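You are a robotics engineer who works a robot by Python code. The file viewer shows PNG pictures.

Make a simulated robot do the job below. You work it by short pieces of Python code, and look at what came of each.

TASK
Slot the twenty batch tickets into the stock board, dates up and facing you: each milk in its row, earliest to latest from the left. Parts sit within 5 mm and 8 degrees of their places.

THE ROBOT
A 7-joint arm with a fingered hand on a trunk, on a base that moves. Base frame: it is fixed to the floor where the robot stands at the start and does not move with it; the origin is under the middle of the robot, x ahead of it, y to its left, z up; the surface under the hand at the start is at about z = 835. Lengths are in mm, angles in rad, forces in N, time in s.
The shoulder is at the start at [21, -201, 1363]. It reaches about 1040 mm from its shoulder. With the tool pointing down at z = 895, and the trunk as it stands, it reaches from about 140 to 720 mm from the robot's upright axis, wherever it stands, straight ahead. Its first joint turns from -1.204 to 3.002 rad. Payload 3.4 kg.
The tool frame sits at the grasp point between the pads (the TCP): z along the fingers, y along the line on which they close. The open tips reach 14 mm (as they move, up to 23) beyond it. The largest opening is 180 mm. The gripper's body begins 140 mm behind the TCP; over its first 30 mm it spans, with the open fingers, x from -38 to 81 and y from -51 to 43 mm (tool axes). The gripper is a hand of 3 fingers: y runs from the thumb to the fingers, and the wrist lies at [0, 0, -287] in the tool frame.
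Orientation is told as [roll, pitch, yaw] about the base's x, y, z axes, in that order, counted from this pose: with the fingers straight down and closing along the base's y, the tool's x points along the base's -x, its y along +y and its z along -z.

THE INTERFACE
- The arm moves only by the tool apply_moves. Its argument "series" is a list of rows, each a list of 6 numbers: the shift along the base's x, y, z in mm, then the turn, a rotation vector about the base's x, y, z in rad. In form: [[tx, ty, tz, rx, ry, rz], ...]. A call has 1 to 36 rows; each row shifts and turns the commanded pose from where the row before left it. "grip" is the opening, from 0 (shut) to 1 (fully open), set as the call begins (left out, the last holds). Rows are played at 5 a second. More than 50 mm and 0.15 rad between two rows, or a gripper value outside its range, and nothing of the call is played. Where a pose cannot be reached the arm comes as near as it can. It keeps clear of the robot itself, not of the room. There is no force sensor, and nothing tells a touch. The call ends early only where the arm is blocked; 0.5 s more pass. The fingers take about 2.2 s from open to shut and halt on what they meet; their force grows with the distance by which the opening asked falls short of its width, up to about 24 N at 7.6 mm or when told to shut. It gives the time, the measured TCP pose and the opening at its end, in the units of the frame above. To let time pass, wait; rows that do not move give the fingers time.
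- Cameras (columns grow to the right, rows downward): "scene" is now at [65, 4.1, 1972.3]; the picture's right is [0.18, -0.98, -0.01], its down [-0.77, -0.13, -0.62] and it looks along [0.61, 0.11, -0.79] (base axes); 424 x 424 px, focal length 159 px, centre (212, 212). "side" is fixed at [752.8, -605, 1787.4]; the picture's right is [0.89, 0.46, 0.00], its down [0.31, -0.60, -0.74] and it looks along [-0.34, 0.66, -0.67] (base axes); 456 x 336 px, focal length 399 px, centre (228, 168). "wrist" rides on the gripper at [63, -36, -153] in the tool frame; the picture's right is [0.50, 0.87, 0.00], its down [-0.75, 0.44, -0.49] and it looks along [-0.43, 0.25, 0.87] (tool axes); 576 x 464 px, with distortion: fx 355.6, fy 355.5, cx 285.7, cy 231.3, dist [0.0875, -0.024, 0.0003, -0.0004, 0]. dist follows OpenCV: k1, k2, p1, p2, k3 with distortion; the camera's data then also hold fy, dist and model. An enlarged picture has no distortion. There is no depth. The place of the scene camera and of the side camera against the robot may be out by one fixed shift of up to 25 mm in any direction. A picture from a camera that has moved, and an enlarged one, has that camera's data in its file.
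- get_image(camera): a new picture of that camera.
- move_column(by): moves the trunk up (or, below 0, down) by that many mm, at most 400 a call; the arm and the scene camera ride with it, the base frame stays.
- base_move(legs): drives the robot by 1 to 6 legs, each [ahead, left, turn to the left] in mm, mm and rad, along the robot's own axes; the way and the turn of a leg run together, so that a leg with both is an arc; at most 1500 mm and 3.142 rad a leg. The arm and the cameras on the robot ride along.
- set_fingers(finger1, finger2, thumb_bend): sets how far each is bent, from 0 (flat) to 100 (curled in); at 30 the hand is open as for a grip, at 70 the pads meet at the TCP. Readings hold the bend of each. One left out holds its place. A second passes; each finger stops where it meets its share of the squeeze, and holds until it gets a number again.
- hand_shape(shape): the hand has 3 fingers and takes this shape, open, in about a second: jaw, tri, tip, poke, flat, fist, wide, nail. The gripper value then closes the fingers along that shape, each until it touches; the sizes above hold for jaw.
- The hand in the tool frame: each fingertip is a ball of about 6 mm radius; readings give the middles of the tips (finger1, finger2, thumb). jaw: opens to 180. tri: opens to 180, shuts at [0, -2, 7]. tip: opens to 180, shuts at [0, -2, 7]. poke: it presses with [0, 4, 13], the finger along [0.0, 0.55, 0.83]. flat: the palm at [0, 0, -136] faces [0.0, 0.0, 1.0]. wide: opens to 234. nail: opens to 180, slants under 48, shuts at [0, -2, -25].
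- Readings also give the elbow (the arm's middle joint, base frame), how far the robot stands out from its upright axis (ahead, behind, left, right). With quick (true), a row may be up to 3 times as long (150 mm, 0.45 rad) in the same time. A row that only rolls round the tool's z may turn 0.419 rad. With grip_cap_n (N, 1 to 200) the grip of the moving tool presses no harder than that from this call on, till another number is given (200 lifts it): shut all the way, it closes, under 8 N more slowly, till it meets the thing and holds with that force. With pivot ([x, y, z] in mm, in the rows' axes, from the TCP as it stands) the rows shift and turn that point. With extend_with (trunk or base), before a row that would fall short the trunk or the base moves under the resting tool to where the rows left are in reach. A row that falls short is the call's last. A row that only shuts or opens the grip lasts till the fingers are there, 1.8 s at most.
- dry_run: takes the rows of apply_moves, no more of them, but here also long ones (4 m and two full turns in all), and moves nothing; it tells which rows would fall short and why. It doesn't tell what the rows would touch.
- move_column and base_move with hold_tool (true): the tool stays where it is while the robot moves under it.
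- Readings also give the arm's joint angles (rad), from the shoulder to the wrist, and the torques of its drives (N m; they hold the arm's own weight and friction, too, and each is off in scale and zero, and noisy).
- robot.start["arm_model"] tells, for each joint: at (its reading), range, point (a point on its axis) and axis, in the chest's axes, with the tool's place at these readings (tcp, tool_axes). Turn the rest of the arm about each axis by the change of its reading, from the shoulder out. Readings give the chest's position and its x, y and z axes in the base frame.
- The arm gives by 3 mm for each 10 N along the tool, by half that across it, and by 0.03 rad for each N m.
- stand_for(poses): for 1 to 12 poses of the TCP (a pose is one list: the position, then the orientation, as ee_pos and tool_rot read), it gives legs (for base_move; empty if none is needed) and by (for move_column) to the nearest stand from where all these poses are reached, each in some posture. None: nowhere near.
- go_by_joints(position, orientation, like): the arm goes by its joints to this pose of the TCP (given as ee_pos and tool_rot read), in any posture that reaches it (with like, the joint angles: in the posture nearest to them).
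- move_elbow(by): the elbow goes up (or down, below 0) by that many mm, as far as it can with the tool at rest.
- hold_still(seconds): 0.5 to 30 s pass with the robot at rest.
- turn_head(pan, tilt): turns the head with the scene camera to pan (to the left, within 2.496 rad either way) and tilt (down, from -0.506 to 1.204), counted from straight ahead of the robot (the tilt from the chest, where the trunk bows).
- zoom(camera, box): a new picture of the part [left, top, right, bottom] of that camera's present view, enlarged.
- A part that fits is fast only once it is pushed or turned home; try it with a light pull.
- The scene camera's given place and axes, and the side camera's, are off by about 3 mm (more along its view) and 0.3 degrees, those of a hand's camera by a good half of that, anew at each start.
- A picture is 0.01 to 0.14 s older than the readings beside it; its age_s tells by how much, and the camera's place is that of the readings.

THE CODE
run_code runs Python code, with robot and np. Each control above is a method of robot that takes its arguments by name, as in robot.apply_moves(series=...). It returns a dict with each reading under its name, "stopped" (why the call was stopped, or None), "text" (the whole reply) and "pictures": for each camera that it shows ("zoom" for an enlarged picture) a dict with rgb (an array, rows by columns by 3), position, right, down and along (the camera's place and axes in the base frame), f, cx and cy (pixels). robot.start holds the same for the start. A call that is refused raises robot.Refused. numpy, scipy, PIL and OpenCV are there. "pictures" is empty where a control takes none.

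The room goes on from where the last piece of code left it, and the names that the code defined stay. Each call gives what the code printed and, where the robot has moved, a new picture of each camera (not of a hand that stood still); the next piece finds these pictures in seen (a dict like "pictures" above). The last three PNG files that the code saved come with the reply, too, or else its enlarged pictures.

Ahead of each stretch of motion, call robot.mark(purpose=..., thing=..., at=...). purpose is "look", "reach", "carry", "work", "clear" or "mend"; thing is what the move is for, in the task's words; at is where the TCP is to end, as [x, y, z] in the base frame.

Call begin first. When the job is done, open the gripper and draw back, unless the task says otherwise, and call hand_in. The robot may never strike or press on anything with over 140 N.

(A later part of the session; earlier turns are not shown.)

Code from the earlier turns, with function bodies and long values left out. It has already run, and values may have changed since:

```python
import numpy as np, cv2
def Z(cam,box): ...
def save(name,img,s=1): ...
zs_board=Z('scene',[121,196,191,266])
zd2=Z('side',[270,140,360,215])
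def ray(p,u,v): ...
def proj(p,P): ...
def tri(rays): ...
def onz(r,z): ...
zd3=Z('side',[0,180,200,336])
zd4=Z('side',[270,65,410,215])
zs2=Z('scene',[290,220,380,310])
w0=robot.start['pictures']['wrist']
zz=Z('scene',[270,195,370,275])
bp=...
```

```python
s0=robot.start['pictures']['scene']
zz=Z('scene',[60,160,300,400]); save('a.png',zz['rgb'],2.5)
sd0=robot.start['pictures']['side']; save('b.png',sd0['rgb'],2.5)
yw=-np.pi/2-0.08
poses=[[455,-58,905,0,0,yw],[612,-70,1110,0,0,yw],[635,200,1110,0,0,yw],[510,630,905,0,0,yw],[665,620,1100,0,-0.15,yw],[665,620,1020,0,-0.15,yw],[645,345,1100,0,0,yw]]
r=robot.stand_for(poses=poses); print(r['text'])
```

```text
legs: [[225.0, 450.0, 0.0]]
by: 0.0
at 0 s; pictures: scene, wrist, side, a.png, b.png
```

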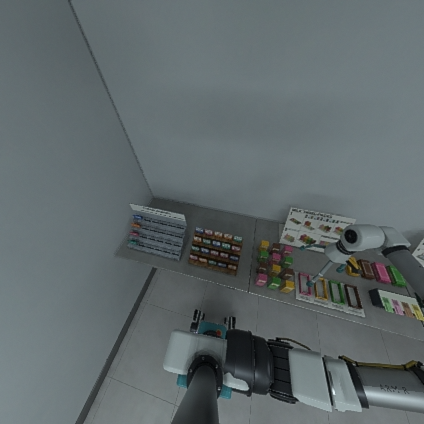

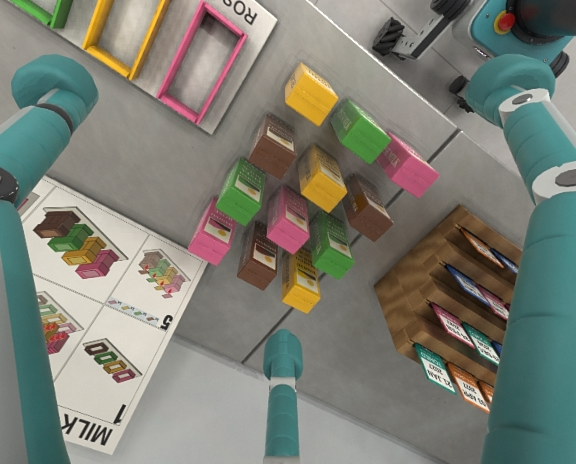

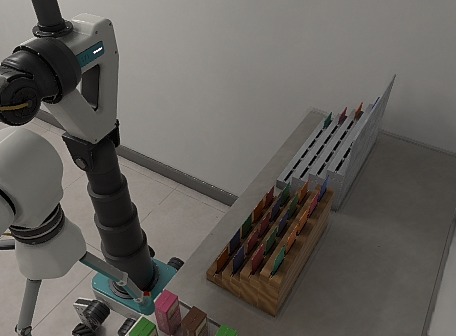

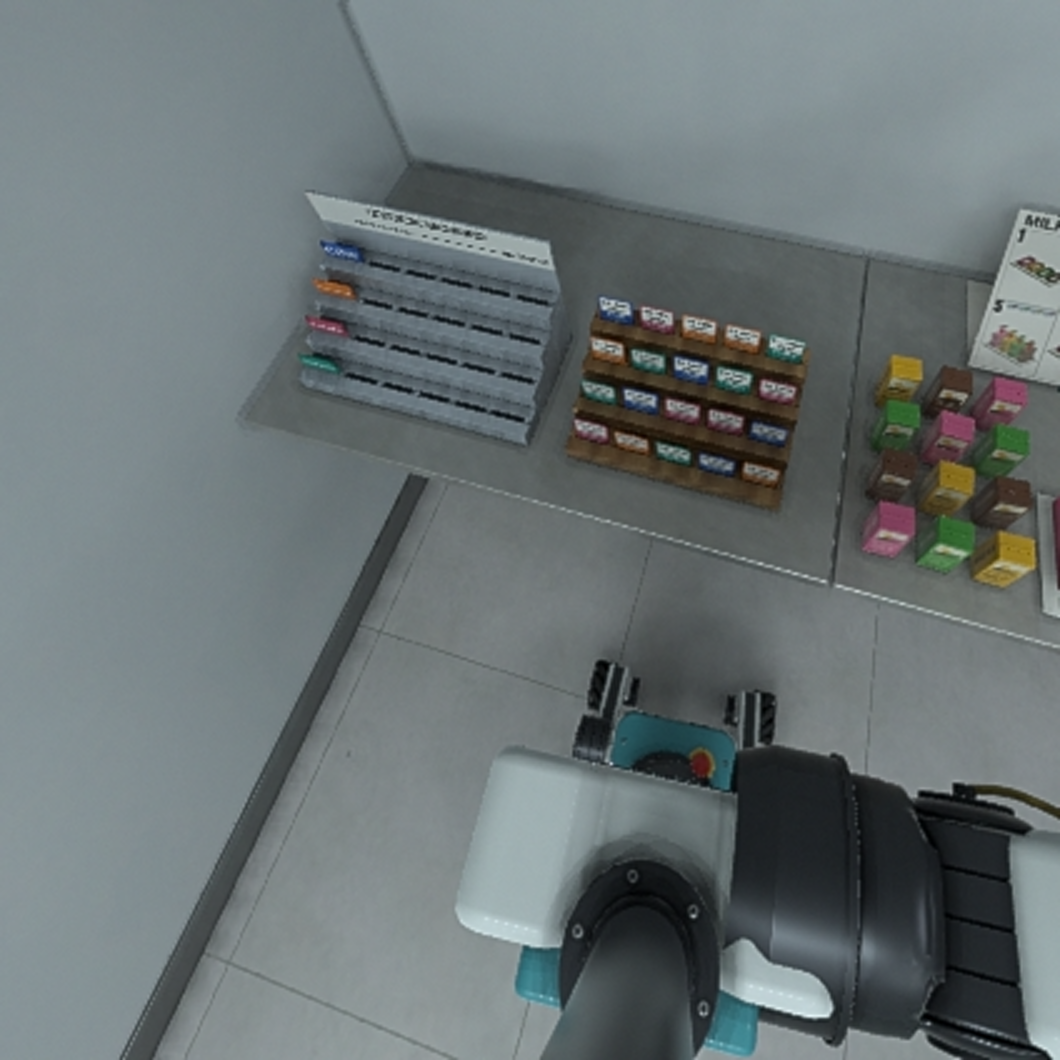

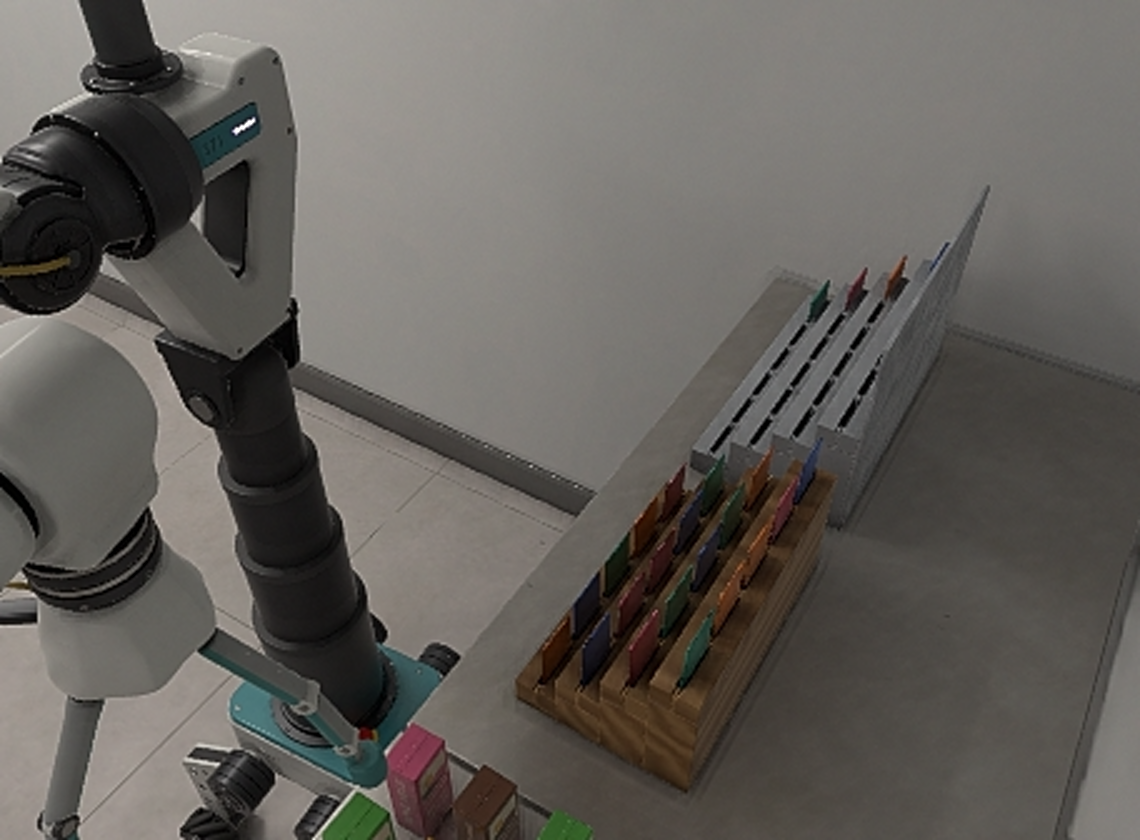

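```python
for nm,(u,v),z in [('edgeL',(243,422),825),('edgeM',(600,522),825),('edgeR',(830,583),825),('backL',(413,163),825),('backR',(868,258),825),('skirt1',(426,478),0),('skirt2',(150,1058),0),('wheelL',(598,660),60),('wheelR',(765,692),60)]:
    print(nm,onz(ray(zz,u/2.5,v/2.5),z))
from scipy.spatial.transform import Rotation as Rot
from scipy.optimize import least_squares
AM=robot.start['arm_model']
q0=np.array(AM['at']);PT=np.array(AM['point']);AX=np.array(AM['axis']);AX/=np.linalg.norm(AX,axis=1)[:,None];RNG=np.array(AM['range'])
T0=np.array(AM['tcp']);R0=np.array(AM['tool_axes']).T
def fk(q):
    R=np.eye(3);t=np.zeros(3);pts=[]
    for i in range(7):
        pts.append(R@PT[i]+t)
        Ri=Rot.from_rotvec(AX[i]*(q[i]-q0[i])).as_matrix()
        t=t+R@(PT[i]-Ri@PT[i]);R=R@Ri
    return R@T0+t,R@R0,np.array(pts)
RD=np.diag([-1.,1,-1])
def rpy2R(r): return Rot.from_euler('xyz',r).as_matrix()@RD
def R2rpy(R): return Rot.from_matrix(R@RD).as_euler('xyz')
def ik(P,R,qi,chest):
    def f(q):
        p,Rq,_=fk(q); return np.r_[(p+chest-P),300*Rot.from_matrix(Rq@R.T).as_rotvec(),0.3*(q-qi)]
    s=least_squares(f,np.clip(qi,RNG[:,0]+.06,RNG[:,1]-.06),bounds=(RNG[:,0]+.05,RNG[:,1]-.05))
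    return s.x,np.linalg.norm(s.fun[:6])
np.set_printoptions(precision=2,suppress=True,linewidth=160)
print('shoulder-elbow',np.linalg.norm(PT[3]-PT[1]),'elbow-wrist',np.linalg.norm(PT[5]-PT[3]))
for bx,by,bz in [(0,450,0),(100,450,0),(100,480,0),(150,450,0),(100,450,-60),(130,500,-30)]:
    chest=np.array([3+bx,-8+by,1362+bz]); print(bx,by,bz)
    for p in poses:
        R=rpy2R([0,0,p[5]]); 
        if p[4]: R=Rot.from_rotvec([0,p[4],0]).as_matrix()@R
        q,e=ik(np.array(p[:3]),R,np.array([0.5,1.6,0.,1.4,-1.2,1.4,2.5]),chest)
        print('  ',p[:3],q,round(e,1),(fk(q)[2][3]+chest).round())
```

```text
edgeL [413.2 820.6 825. ]
edgeM [359.3 177.2 825. ]
edgeR [ 334.  -180.8  825. ]
backL [1041.6  776.7  825. ]
backR [ 948.4 -233.5  825. ]
skirt1 [601.3 810.3   0. ]
skirt2 [-504.6  899.9   -0. ]
wheelL [253.3 223.8  60. ]
wheelR [ 258.8 -166.7   60. ]
shoulder-elbow 386.0793959796352 elbow-wrist 357.3648835574083
0 450 0
   [455, -58, 905] [ 0.22  0.72  0.28  1.51 -2.5   1.92  2.95] 0.0 [ 112.  -12. 1095.]
   [612, -70, 1110] [ 1.15  0.84 -0.44  0.89 -2.33  1.96  2.95] 4.6 [ 278.  -28. 1284.]
   [635, 200, 1110] [ 1.64  0.22 -2.52  0.08 -0.62  1.78  2.95] 97.5 [ 401.  182. 1366.]
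   [510, 630, 905] [ 0.73 -0.23 -0.98  1.35  0.52 -1.91  1.18] 0.0 [ 281.  360. 1101.]
   [665, 620, 1100] [ 1.86  0.09 -2.52  1.02 -0.13  0.75  2.95] 204.7 [ 397.  235. 1448.]
   [665, 620, 1020] [ 1.74  0.1  -2.52  1.08 -0.11  0.55  2.95] 194.8 [ 404.  228. 1402.]
   [645, 345, 1100] [ 1.62  0.05 -2.52  0.08 -0.55  1.74  2.95] 123.7 [ 407.  248. 1357.]
100 450 0
   [455, -58, 905] [-0.74  2.24 -0.43  1.78 -0.72  0.38  2.95] 0.0 [ 296.  -61. 1514.]
   [612, -70, 1110] [ 0.9   1.08 -0.38  1.18 -2.04  1.96  2.95] 45.2 [ 289.  -85. 1270.]
   [635, 200, 1110] [-0.65  2.52 -0.02  1.72 -0.34  0.75  2.95] 90.3 [ 334.   25. 1594.]
   [510, 630, 905] [ 0.86 -0.01 -1.35  1.73  0.87 -1.84  1.64] 0.0 [ 416.  283. 1117.]
   [665, 620, 1100] [ 1.21 -0.08 -1.13  1.52  1.   -1.96  1.45] 0.0 [ 483.  310. 1244.]
   [665, 620, 1020] [ 0.97 -0.15 -1.04  1.46  0.68 -1.96  1.29] 0.0 [ 441.  334. 1164.]
   [645, 345, 1100] [-0.75  2.52  0.15  1.85 -0.23  0.54  2.95] 149.4 [ 359.   29. 1573.]
100 480 0
   [455, -58, 905] [-0.69  2.14 -0.42  1.69 -0.81  0.47  2.95] 0.0 [ 269.  -51. 1498.]
   [612, -70, 1110] [ 0.9   1.1  -0.37  1.16 -2.07  1.96  2.95] 27.3 [ 285.  -59. 1274.]
   [635, 200, 1110] [-0.64  2.52 -0.04  1.68 -0.36  0.79  2.95] 77.7 [ 333.   54. 1595.]
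   [510, 630, 905] [ 0.91  0.09 -1.4   1.82  0.94 -1.8   1.68] 0.0 [ 429.  277. 1131.]
   [665, 620, 1100] [ 1.22 -0.   -1.14  1.6   1.04 -1.96  1.46] 0.0 [ 487.  308. 1243.]
   [665, 620, 1020] [ 1.03 -0.02 -1.13  1.56  0.83 -1.91  1.37] 0.0 [ 458.  316. 1179.]
   [645, 345, 1100] [-0.73  2.52  0.11  1.82 -0.26  0.59  2.95] 137.3 [ 355.   58. 1577.]
150 450 0
   [455, -58, 905] [-0.64  2.22 -0.58  1.88 -0.78  0.3   2.95] 0.0 [ 323.  -67. 1525.]
   [612, -70, 1110] [-0.44  2.33 -0.3   1.56 -0.66  0.94  2.95] 0.0 [ 309.  -35. 1586.]
   [635, 200, 1110] [-0.53  2.52 -0.12  1.89 -0.34  0.67  2.95] 87.8 [ 356.   22. 1616.]
   [510, 630, 905] [ 0.9   0.02 -1.47  1.87  0.93 -1.81  1.81] 0.0 [ 474.  270. 1126.]
   [665, 620, 1100] [ 1.25 -0.02 -1.22  1.7   1.12 -1.95  1.63] 0.0 [ 539.  286. 1253.]
   [665, 620, 1020] [ 1.06 -0.03 -1.23  1.67  0.9  -1.92  1.54] 0.0 [ 510.  291. 1185.]
   [645, 345, 1100] [-0.66  2.52  0.06  2.02 -0.22  0.45  2.95] 145.0 [ 387.   27. 1593.]
100 450 -60
   [455, -58, 905] [-0.53  2.28 -0.53  1.84 -0.73  0.48  2.95] 0.0 [ 265.  -52. 1497.]
   [612, -70, 1110] [-0.51  2.35 -0.13  1.36 -0.65  1.14  2.95] 0.0 [ 279.  -27. 1523.]
   [635, 200, 1110] [-0.54  2.52 -0.01  1.69 -0.35  0.89  2.95] 96.1 [ 310.   25. 1555.]
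   [510, 630, 905] [ 1.05  0.02 -1.4   1.82  1.09 -1.83  1.77] 0.0 [ 457.  274. 1116.]
   [665, 620, 1100] [ 1.37 -0.07 -1.15  1.51  1.17 -1.96  1.5 ] 0.0 [ 498.  304. 1242.]
   [665, 620, 1020] [ 1.16 -0.09 -1.12  1.51  0.93 -1.96  1.42] 0.0 [ 475.  314. 1164.]
   [645, 345, 1100] [-0.64  2.52  0.14  1.84 -0.23  0.66  2.95] 156.1 [ 333.   29. 1540.]
130 500 -30
   [455, -58, 905] [-0.43  2.09 -0.6   1.73 -0.91  0.56  2.95] 0.0 [ 248.  -43. 1484.]
   [612, -70, 1110] [-0.47  2.16 -0.08  1.33 -0.85  1.19  2.95] 0.0 [ 276.  -21. 1510.]
   [635, 200, 1110] [-0.51  2.52 -0.12  1.75 -0.38  0.83  2.95] 70.8 [ 330.   72. 1590.]
   [510, 630, 905] [ 1.05  0.17 -1.51  2.    1.09 -1.74  1.85] 0.0 [ 486.  266. 1145.]
   [665, 620, 1100] [ 1.33  0.1  -1.21  1.76  1.23 -1.93  1.6 ] 0.0 [ 528.  289. 1253.]
   [665, 620, 1020] [ 1.17  0.11 -1.25  1.75  1.05 -1.88  1.55] 0.0 [ 510.  287. 1193.]
   [645, 345, 1100] [-0.6   2.52  0.03  1.89 -0.27  0.63  2.95] 130.1 [ 354.   76. 1575.]
at 0 s; pictures: none, as the robot has not moved
```

```python
P0=np.array(robot.start['ee_pos'])
def test(bx,by,bz=0):
    off=np.array([bx,by,bz])
    W=[[455,-58,1000],[455,-58,905],[612,-70,1110],[635,200,1110],[490,360,1000],[510,630,905],[665,620,1120],[665,620,1020],[645,345,1100],[480,215,905]]
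    rows=[];p=P0
    first=np.array(W[0])-off
    for i in range(3): rows.append(list((first-P0)/3)+[0,0,(1.5*np.pi-0.08)/3])
    p=first
    for w in W[1:]:
        w=np.array(w)-off; rows.append(list(w-p)+[0,0,0]);p=w
    r=robot.dry_run(series=rows); print(bx,by,bz,r['text'][:900]); return r
for c in [(100,480),(160,480),(160,520)]:
    r=test(*c)
print(r.keys())
for bx,by,bz in [(100,480,0),(160,480,0),(160,520,0)]:
    chest=np.array([3+bx,-8+by,1362+bz]); print(bx,by,bz)
    for p in poses:
        R=rpy2R([0,0,p[5]]); 
        if p[4]: R=Rot.from_rotvec([0,p[4],0]).as_matrix()@R
        q,e=ik(np.array(p[:3]),R,np.array([0.5,1.4,0.,1.2,-1.4,1.4,-2.3]),chest)
        print('  ',p[:3],q,round(e,1),(fk(q)[2][3]+chest).round())
```

```text
100 480 0 would fall short: row 5, 8, 9, 10, 11 (row 5: joint 1, 7 at its end (1 is at the shoulder); short by 163.0 mm and 0.017 rad; another posture of the arm reaches the last pose; with extend_with the robot looks for a place from which the rows are in reach)
fingertips at the last pose, as now bent (base frame): [[433.0, -185.0, 900.0], [420.0, -350.0, 900.0], [283.0, -256.0, 900.0]]
160 480 0 would fall short: row 5 (row 5: joint 7 at its end (1 is at the shoulder); short by 120.0 mm and 0.017 rad; another posture of the arm reaches the last pose; with extend_with the robot looks for a place from which the rows are in reach)
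fingertips at the last pose, as now bent (base frame): [[373.0, -185.0, 900.0], [360.0, -350.0, 900.0], [223.0, -256.0, 900.0]]
160 520 0 would fall short: row 3, 4, 5, 6 (row 3: joint 7 at its end (1 is at the shoulder); short by 9.0 mm and 0.14 rad; another posture of the arm reaches the last pose; with extend_with the robot looks for a place from which the rows are in reach)
fingertips at the last pose, as now bent (base frame): [[373.0, -225.0, 900.0], [360.0, -391.0, 900.0], [223.0, -296.0, 900.0]]
dict_keys(['stopped', 'text', 'would fall short', 'fingertips at the last pose, as now bent (base frame)', 'pictures'])
100 480 0
   [455, -58, 905] [-0.19  1.64 -0.35  1.67 -1.57  1.03 -2.95] 9.6 [ 153. -105. 1375.]
   [612, -70, 1110] [ 1.78  1.32 -1.76  1.36 -1.57  1.58 -2.95] 33.3 [ 246.  -85. 1387.]
   [635, 200, 1110] [ 1.13  0.88 -0.82  1.58 -1.86  1.96 -2.52] 0.0 [ 369.   -2. 1272.]
   [510, 630, 905] [ 0.86  0.04 -1.12  1.51 -2.34  1.83 -1.87] 0.0 [ 422.  290. 1122.]
   [665, 620, 1100] [ 1.27 -0.   -1.01  1.26 -2.2   1.9  -2.04] 0.0 [ 494.  306. 1268.]
   [665, 620, 1020] [ 1.15  0.01 -1.04  1.26 -2.29  1.8  -2.06] 0.0 [ 479.  302. 1221.]
   [645, 345, 1100] [ 1.2   0.6  -0.94  1.56 -1.9   1.96 -2.27] 0.0 [ 437.   82. 1263.]
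160 480 0
   [455, -58, 905] [ 0.51  1.74 -1.14  1.8  -1.57  0.93 -2.95] 8.7 [ 175. -105. 1405.]
   [612, -70, 1110] [ 1.9   1.46 -1.85  1.52 -1.57  1.61 -2.95] 24.7 [ 254.  -99. 1382.]
   [635, 200, 1110] [ 1.05  0.98 -0.77  1.79 -1.78  1.96 -2.41] 0.0 [ 393.  -29. 1270.]
   [510, 630, 905] [ 0.79  0.05 -1.16  1.67 -2.36  1.89 -1.75] 0.0 [ 464.  286. 1101.]
   [665, 620, 1100] [ 1.24  0.03 -1.04  1.46 -2.15  1.96 -1.88] 0.0 [ 551.  294. 1254.]
   [665, 620, 1020] [ 1.09  0.04 -1.06  1.47 -2.28  1.88 -1.92] 0.0 [ 531.  289. 1201.]
   [645, 345, 1100] [ 1.17  0.68 -0.96  1.77 -1.82  1.96 -2.12] 0.0 [ 478.   56. 1261.]
160 520 0
   [455, -58, 905] [ 0.38  1.76 -1.04  1.75 -1.57  0.9  -2.95] 27.1 [ 179.  -64. 1414.]
   [612, -70, 1110] [ 2.26  1.45 -2.25  1.49 -1.57  1.56 -2.95] 46.3 [ 248.  -60. 1394.]
   [635, 200, 1110] [ 0.99  1.04 -0.7   1.76 -1.79  1.96 -2.51] 0.0 [ 371.   -4. 1270.]
   [510, 630, 905] [ 0.76  0.15 -1.13  1.77 -2.35  1.91 -1.77] 0.0 [ 457.  289. 1096.]
   [665, 620, 1100] [ 1.24  0.13 -1.05  1.55 -2.1   1.96 -1.88] 0.0 [ 550.  295. 1253.]
   [665, 620, 1020] [ 1.07  0.14 -1.04  1.56 -2.26  1.9  -1.94] 0.0 [ 526.  293. 1194.]
   [645, 345, 1100] [ 1.14  0.77 -0.91  1.78 -1.81  1.96 -2.2 ] 0.0 [ 457.   69. 1260.]
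at 0 s; pictures: scene, wrist, side
```

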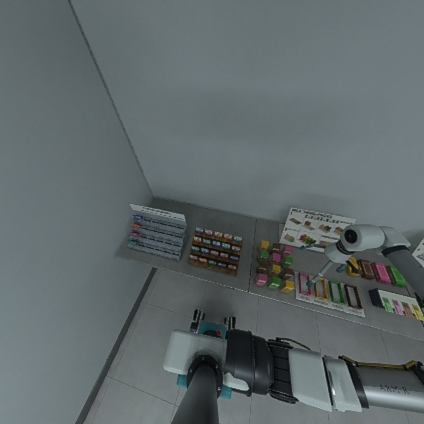

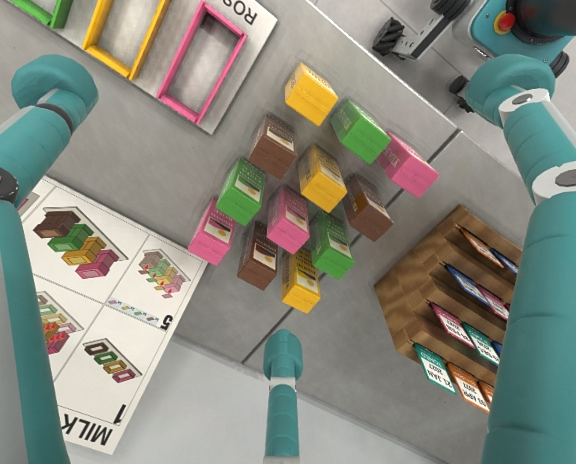

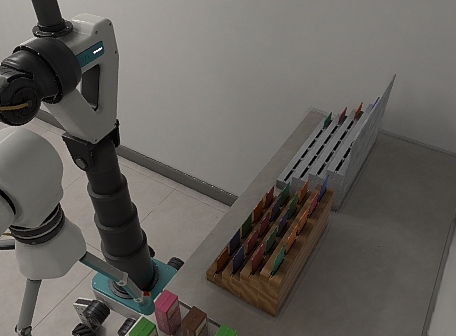

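```python
from scipy.optimize import minimize
KP=[[455,-58,905],[455,-58,990],[612,-70,1020],[612,-70,1110],[635,200,1120],[480,215,905],[490,360,905],[510,630,905],[665,620,1130],[665,620,1020],[645,345,1130]]
def Rz(a): return Rot.from_rotvec([0,0,a]).as_matrix()
def best(P,R,qi):
    def f(q):
        p,Rq,_=fk(q)
        m=np.minimum(q-RNG[:,0],RNG[:,1]-q)
        return np.r_[(p-P),300*Rot.from_matrix(Rq@R.T).as_rotvec(),3*np.exp(-m/0.25)]
    s=least_squares(f,qi,bounds=(RNG[:,0],RNG[:,1]),max_nfev=40)
    q=s.x;m=np.minimum(q-RNG[:,0],RNG[:,1]-q)
    return q,np.linalg.norm(s.fun[:6]),m.min()
import time
t=time.time()
for bx,by,h,bz in [(160,380,0,0),(160,380,0,60),(120,380,0.3,0),(120,380,0.3,60),(100,330,0.3,60),(100,330,0.5,60),(140,400,0.2,60)]:
    ms=[];qs=[]
    for p in KP:
        P=Rz(-h)@(np.array(p)-[bx,by,bz])-[3,-8,1362]
        q,e,m=best(P,rpy2R([0,0,yw-h]),np.array([0.8,1.2,-0.7,1.4,-1.7,1.4,-2.3]))
        ms.append(m if e<1 else -e);qs.append(q)
    print(bx,by,h,bz,np.array(ms)); 
print(np.array(qs),time.time()-t)
```

```text
160 380 0 0 [0.35 0.29 0.2  0.2  0.56 0.33 0.5  0.23 0.21 0.21 0.6 ]
160 380 0 60 [0.36 0.33 0.2  0.2  0.61 0.42 0.58 0.23 0.22 0.2  0.65]
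120 380 0.3 0 [0.32 0.23 0.17 0.17 0.44 0.28 0.43 0.53 0.56 0.56 0.55]
120 380 0.3 60 [0.4  0.29 0.17 0.17 0.55 0.38 0.52 0.52 0.56 0.55 0.6 ]
100 330 0.3 60 [0.56 0.43 0.3  0.29 0.58 0.45 0.64 0.39 0.4  0.38 0.62]
100 330 0.5 60 [0.52 0.39 0.27 0.26 0.48 0.35 0.53 0.61 0.59 0.67 0.58]
140 400 0.2 60 [0.33 0.24 0.13 0.13 0.56 0.38 0.5  0.46 0.5  0.49 0.61]
[[-0.04  1.82 -0.96  1.88 -1.59  0.55 -2.67]
 [ 0.71  1.94 -1.41  2.01 -1.57  0.85 -2.77]
 [ 0.9   1.62 -1.25  1.62 -1.55  1.22 -2.87]
 [ 1.08  1.68 -1.2   1.67 -1.53  1.44 -2.87]
 [ 1.77  1.18 -1.86  1.88 -1.53  1.44 -2.17]
 [ 0.9   1.21 -1.5   2.14 -2.09  1.24 -1.85]
 [ 1.14  0.77 -1.71  2.01 -2.05  1.31 -1.54]
 [ 1.2   0.06 -1.7   1.38 -1.91  1.35 -1.48]
 [ 1.71  0.1  -1.83  1.15 -1.34  1.4  -1.84]
 [ 1.47  0.09 -1.75  1.09 -1.57  1.36 -1.84]
 [ 1.78  0.81 -1.87  1.78 -1.45  1.39 -1.92]] 12.600263595581055
at 0 s; pictures: none, as the robot has not moved
```

```python
def test(bx,by,h,bz=0):
    W=[[455,-58,1050],[455,-58,905],[455,-58,1000],[490,360,1000],[490,360,905],[490,360,1000],[612,-70,1120],[612,-70,1020],[612,-70,1120],[665,620,1130],[665,620,1020],[665,620,1130],[635,200,1120],[635,200,1020],[635,200,1120],[510,630,1050],[510,630,905],[510,630,1000],[480,215,1000],[480,215,905],[480,215,1000],[645,345,1130],[645,345,1020],[612,-70,1120]]
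    W=[Rz(-h)@(np.array(w)-[bx,by,bz]) for w in W]
    rows=[]
    for i in range(3): rows.append(list((W[0]-P0)/3)+[0,0,(1.5*np.pi-0.08-h)/3])
    p=W[0]
    for w in W[1:]:
        rows.append(list(w-p)+[0,0,0]);p=w
    r=robot.dry_run(series=rows[:20]); print(bx,by,h,bz,r['text'][:300].split('\n')[0]); return r
for c in [(110,320,0.35,0),(110,320,0.35,50),(100,280,0.35,0),(130,340,0.2,0),(160,350,0,0)]:
    try: test(*c)
    except Exception as e: print(e)
```

```text
row 20 goes too far
row 20 goes too far
100 280 0.35 0 every row is in reach
130 340 0.2 0 every row is in reach
160 350 0 0 every row is in reach
at 0 s; pictures: scene, wrist, side
```

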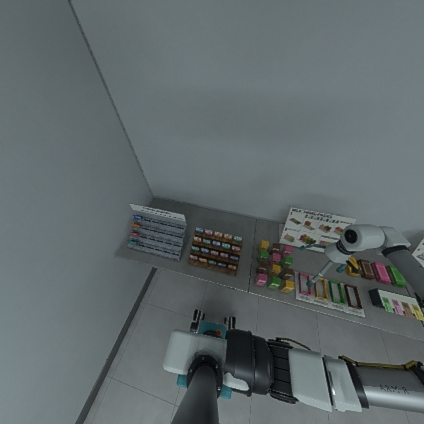

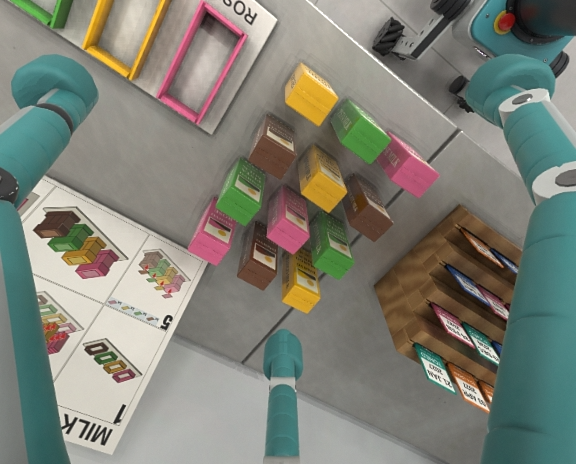

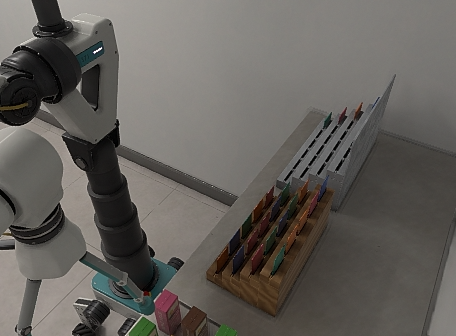

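```python
SD={}
for nm,box in {'r1':[200,225,276,281],'r2':[235,255,311,311],'r3':[255,175,331,231],'r4':[245,205,321,261],'b1':[272,145,348,201],'b2':[295,100,371,156]}.items():
    SD[nm]=Z('side',box)
robot.mark(purpose='reach',thing='batch tickets in the rack',at=[637,-1,1219])
r=robot.base_move(legs=[[165,290,0.3]]); print(r['text'])
```

```text
clock: 2.8
ee_pos: [636.6, -14.4, 1220.6]
tool_rot: [-0.001, 0.001, 0.287]
finger_gap: 180.0
shape: jaw
bend: [30.0, 30.0, 30.0]
fingertips: [[83.1, 48.1, 7.9], [-82.8, 48.1, 7.7], [0.8, -96.2, 6.7]]
joint angles: [-0.019, 2.016, 0.024, 1.768, -1.138, 1.487, 1.759]
joint torques: [11.3, 14.08, 8.26, -1.52, 0.87, 0.02, -0.25]
elbow: [334.3, -200.4, 1530.8]
trunk travel left (down, up): [-468.0, 74.0]
robot x, y, heading: [123.3, 303.9, 0.285]
stands out: [493.0, 272.0, 259.0, 632.0]
chest position: [131.0, 299.9, 1362.0]
chest axes: [[0.9595, 0.2816, -0.0044], [-0.2816, 0.9595, 0.0058], [0.0058, -0.0044, 1.0]]
head pan, tilt: [0.176, 0.904]
at 3 s; pictures: scene, wrist, side, 032_zoom.png, 033_zoom.png, 034_zoom.png
```

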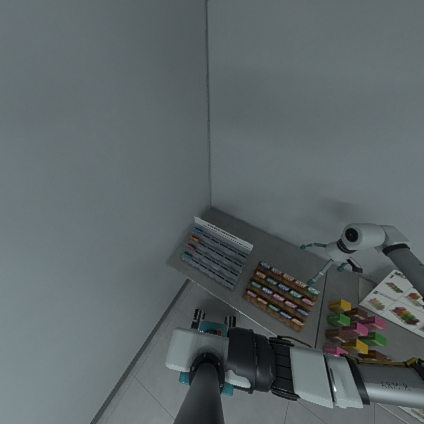

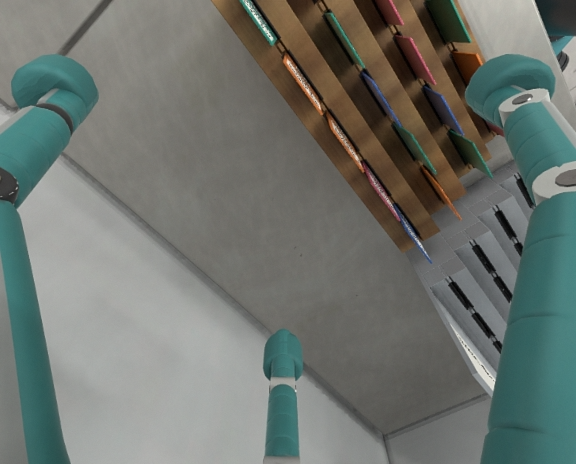

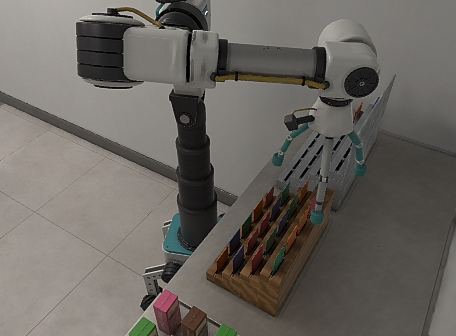

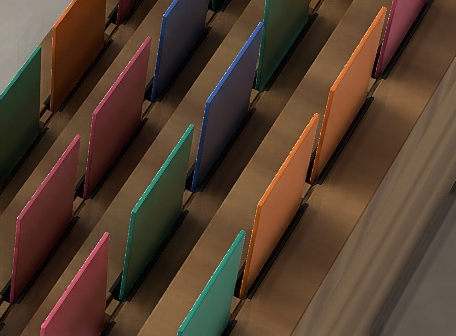

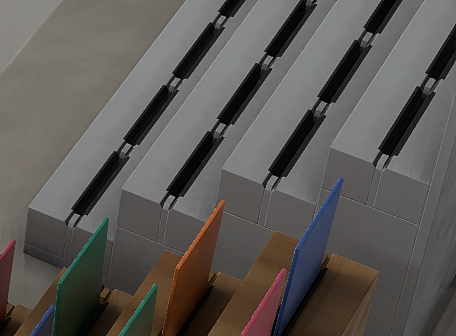

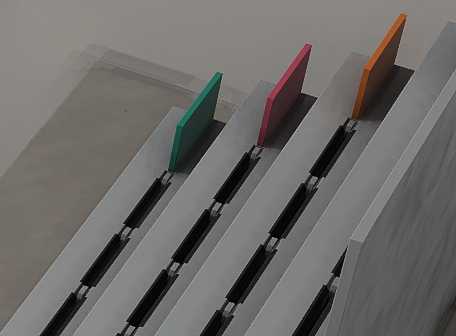

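```python
w1=seen['wrist']; st1=r
zw2=Z('wrist',[205,0,535,266])
zs_b2=Z('scene',[178,214,256,292])
zs_r2=Z('scene',[243,258,321,336])
save('a.png',zw2['rgb'],2); save('b.png',zs_b2['rgb'],2.5); save('c.png',zs_r2['rgb'],2.5)
print({a:b for a,b in zw2.items() if a!='rgb'})
```

```text
{'position': array([ 587.1,  -67.5, 1375.2]), 'right': array([-0.72,  0.69,  0.  ]), 'down': array([0.6 , 0.63, 0.49]), 'along': array([ 0.34,  0.36, -0.87]), 'f': 634.2, 'cx': 144.7, 'cy': 399.1, 'age_s': 0.043}
at 3 s; pictures: a.png, b.png, c.png
```

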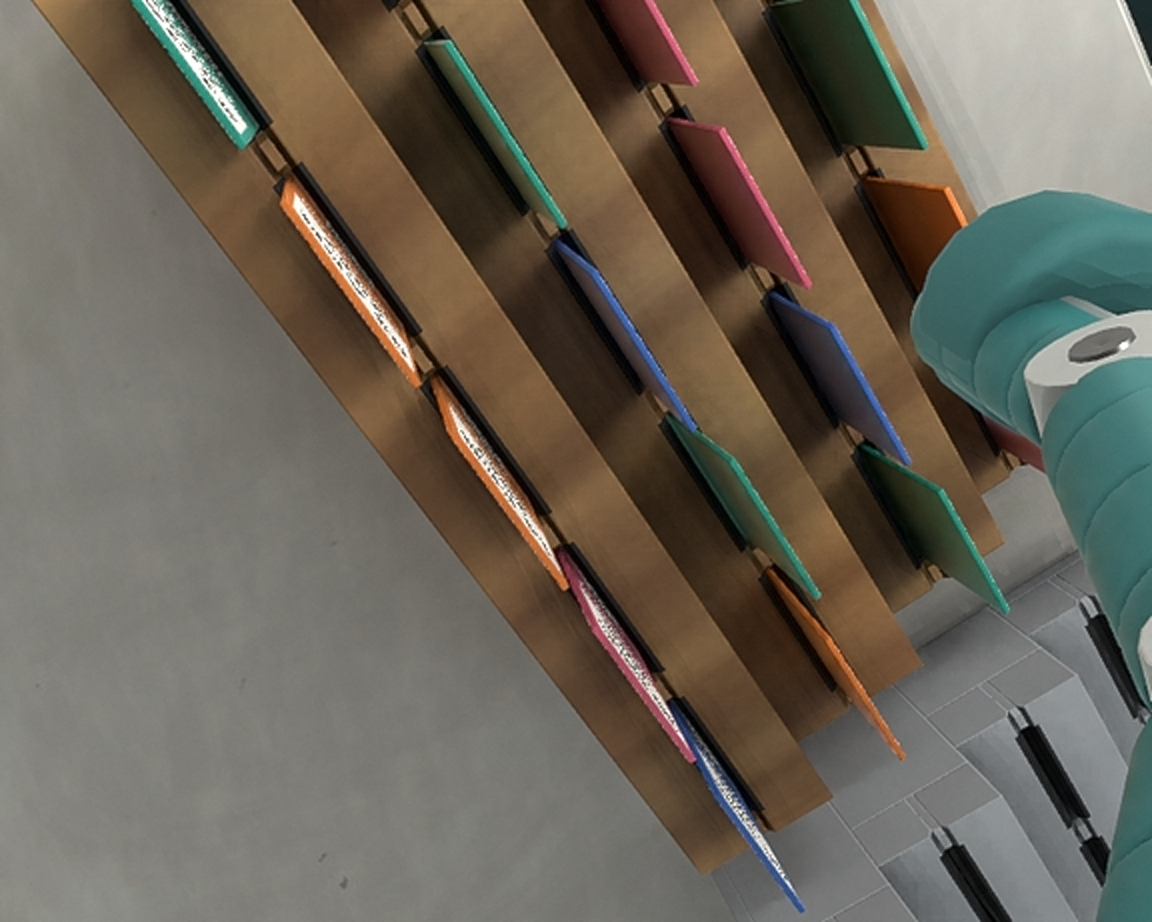

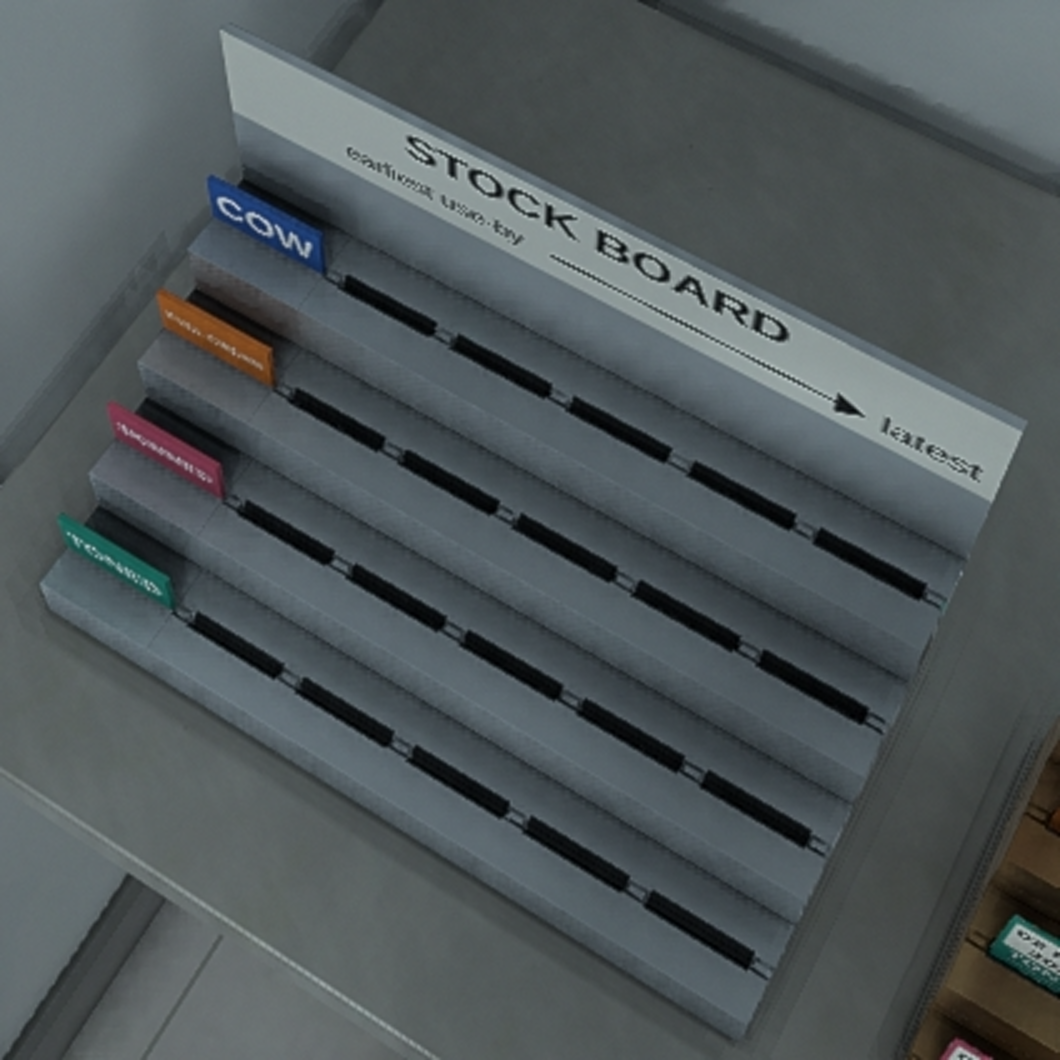

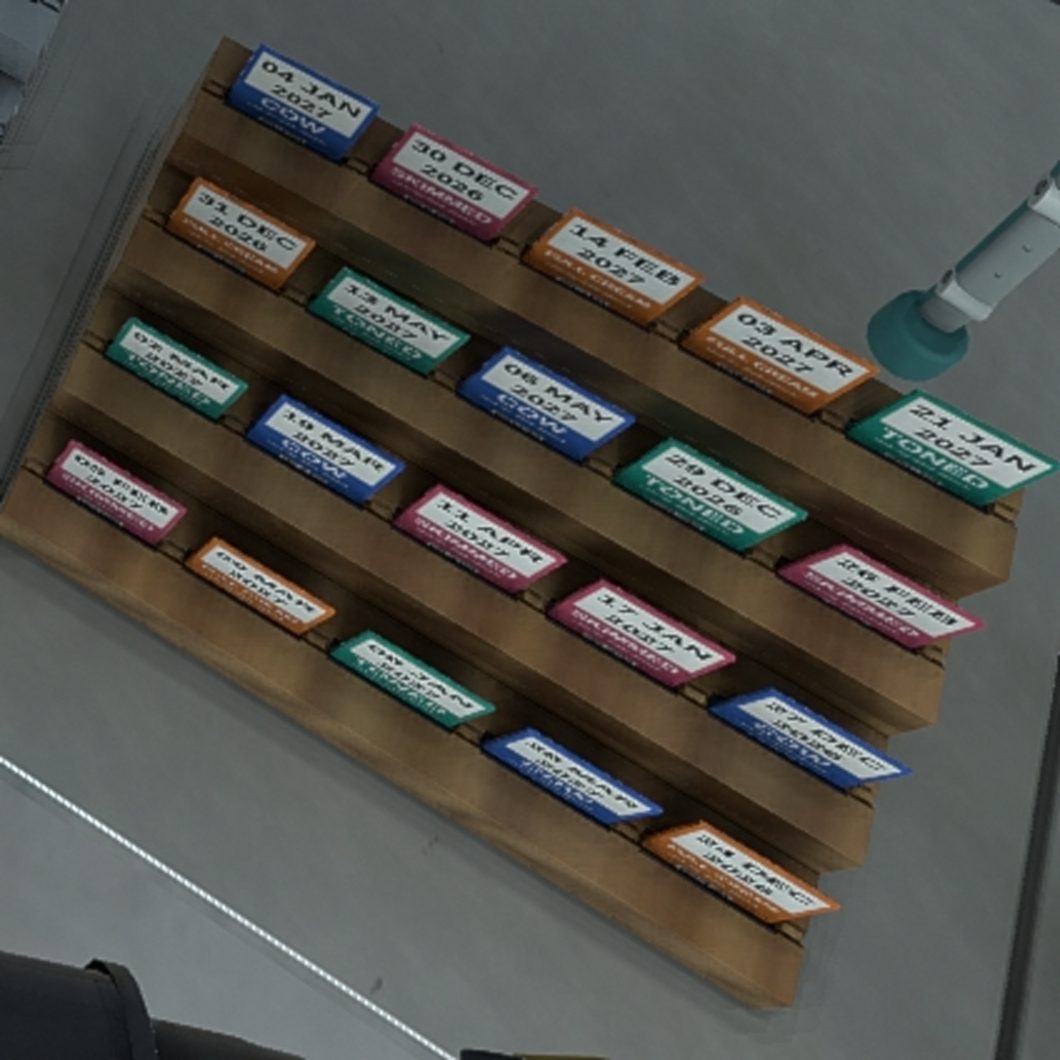

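```python
LOG=[]
last=r
def cur(): return np.array(last['ee_pos']),rpy2R(last['tool_rot'])
def mv(rows,**k):
    global last
    rows=[[float(x) for x in r_] for r_ in rows]
    last=robot.apply_moves(series=rows,**k); LOG.append(last)
    print('t',last['clock'],'pos',last['ee_pos'],'rot',last['tool_rot'],'gap',last['finger_gap'],'stop',last['stopped'])
    return last
def ease(n,k=0.6):
    t=np.linspace(0,1,n+1); s=(1-k)*t+k*(3*t*t-2*t**3); return np.diff(s)
p,R=cur()
goal=np.array([606,-70,1120.]); dyaw=1.5*np.pi-0.08-last['tool_rot'][2]
n=33; e=ease(n,0.25)
rows=[list((goal-p)*a)+[0,0,dyaw*a] for a in e]; print(dyaw*e.max())
print(robot.dry_run(series=rows)['text'])
robot.mark(purpose='reach',thing='TONED ticket 21 JAN 2027',at=list(goal))
r=mv(rows,grip=0.19); print(r['text'])
```

```text
0.14812314608818894
every row is in reach
fingertips at the last pose, as now bent (base frame): [[660.0, 9.0, 1114.0], [647.0, -156.0, 1114.0], [510.0, -62.0, 1114.0]]
t 10.8 pos [606.9, -70.9, 1121.6] rot [-0.004, 0.002, -1.652] gap 33.8 stop None
clock: 10.8
ee_pos: [606.9, -70.9, 1121.6]
tool_rot: [-0.004, 0.002, -1.652]
finger_gap: 33.8
shape: jaw
bend: [62.0, 62.0, 63.0]
fingertips: [[20.3, 11.4, 7.7], [-20.8, 11.5, 7.3], [-0.7, -23.9, 7.3]]
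joint angles: [0.548, 1.792, -0.581, 1.857, -1.396, 1.497, -2.615]
joint torques: [9.74, 12.87, 8.92, 0.39, 0.96, 0.1, -0.15]
elbow: [295.8, -248.7, 1435.3]
joints allow a turn about the tool's z of: [6.109, -0.349]
trunk travel left (down, up): [-468.0, 74.0]
robot x, y, heading: [123.5, 303.4, 0.285]
stands out: [415.0, 272.0, 259.0, 656.0]
chest position: [130.3, 299.5, 1362.4]
chest axes: [[0.9595, 0.2816, -0.0041], [-0.2815, 0.9595, 0.0064], [0.0057, -0.005, 1.0]]
head pan, tilt: [0.176, 0.904]
at 11 s; pictures: scene, wrist, side
```

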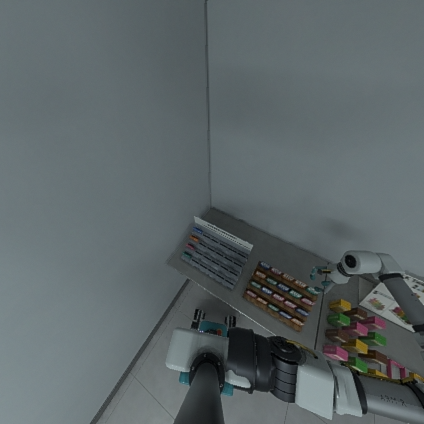

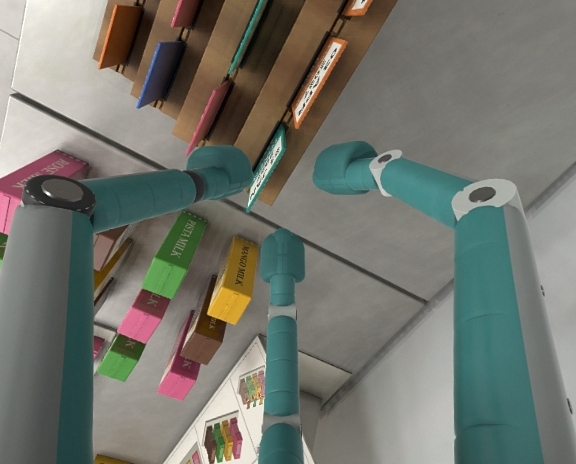

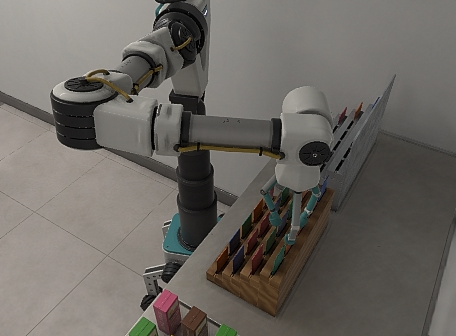

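```python
w2=seen['wrist']; st2=r
zw3=Z('wrist',[170,95,400,280])
zh=Z('side',[245,165,345,275])
zhs=Z('scene',[300,240,370,310])
save('a.png',zw3['rgb'],2); save('b.png',zh['rgb'],2.5); save('c.png',zhs['rgb'],2.5)
```

```text
at 11 s; pictures: a.png, b.png, c.png
```

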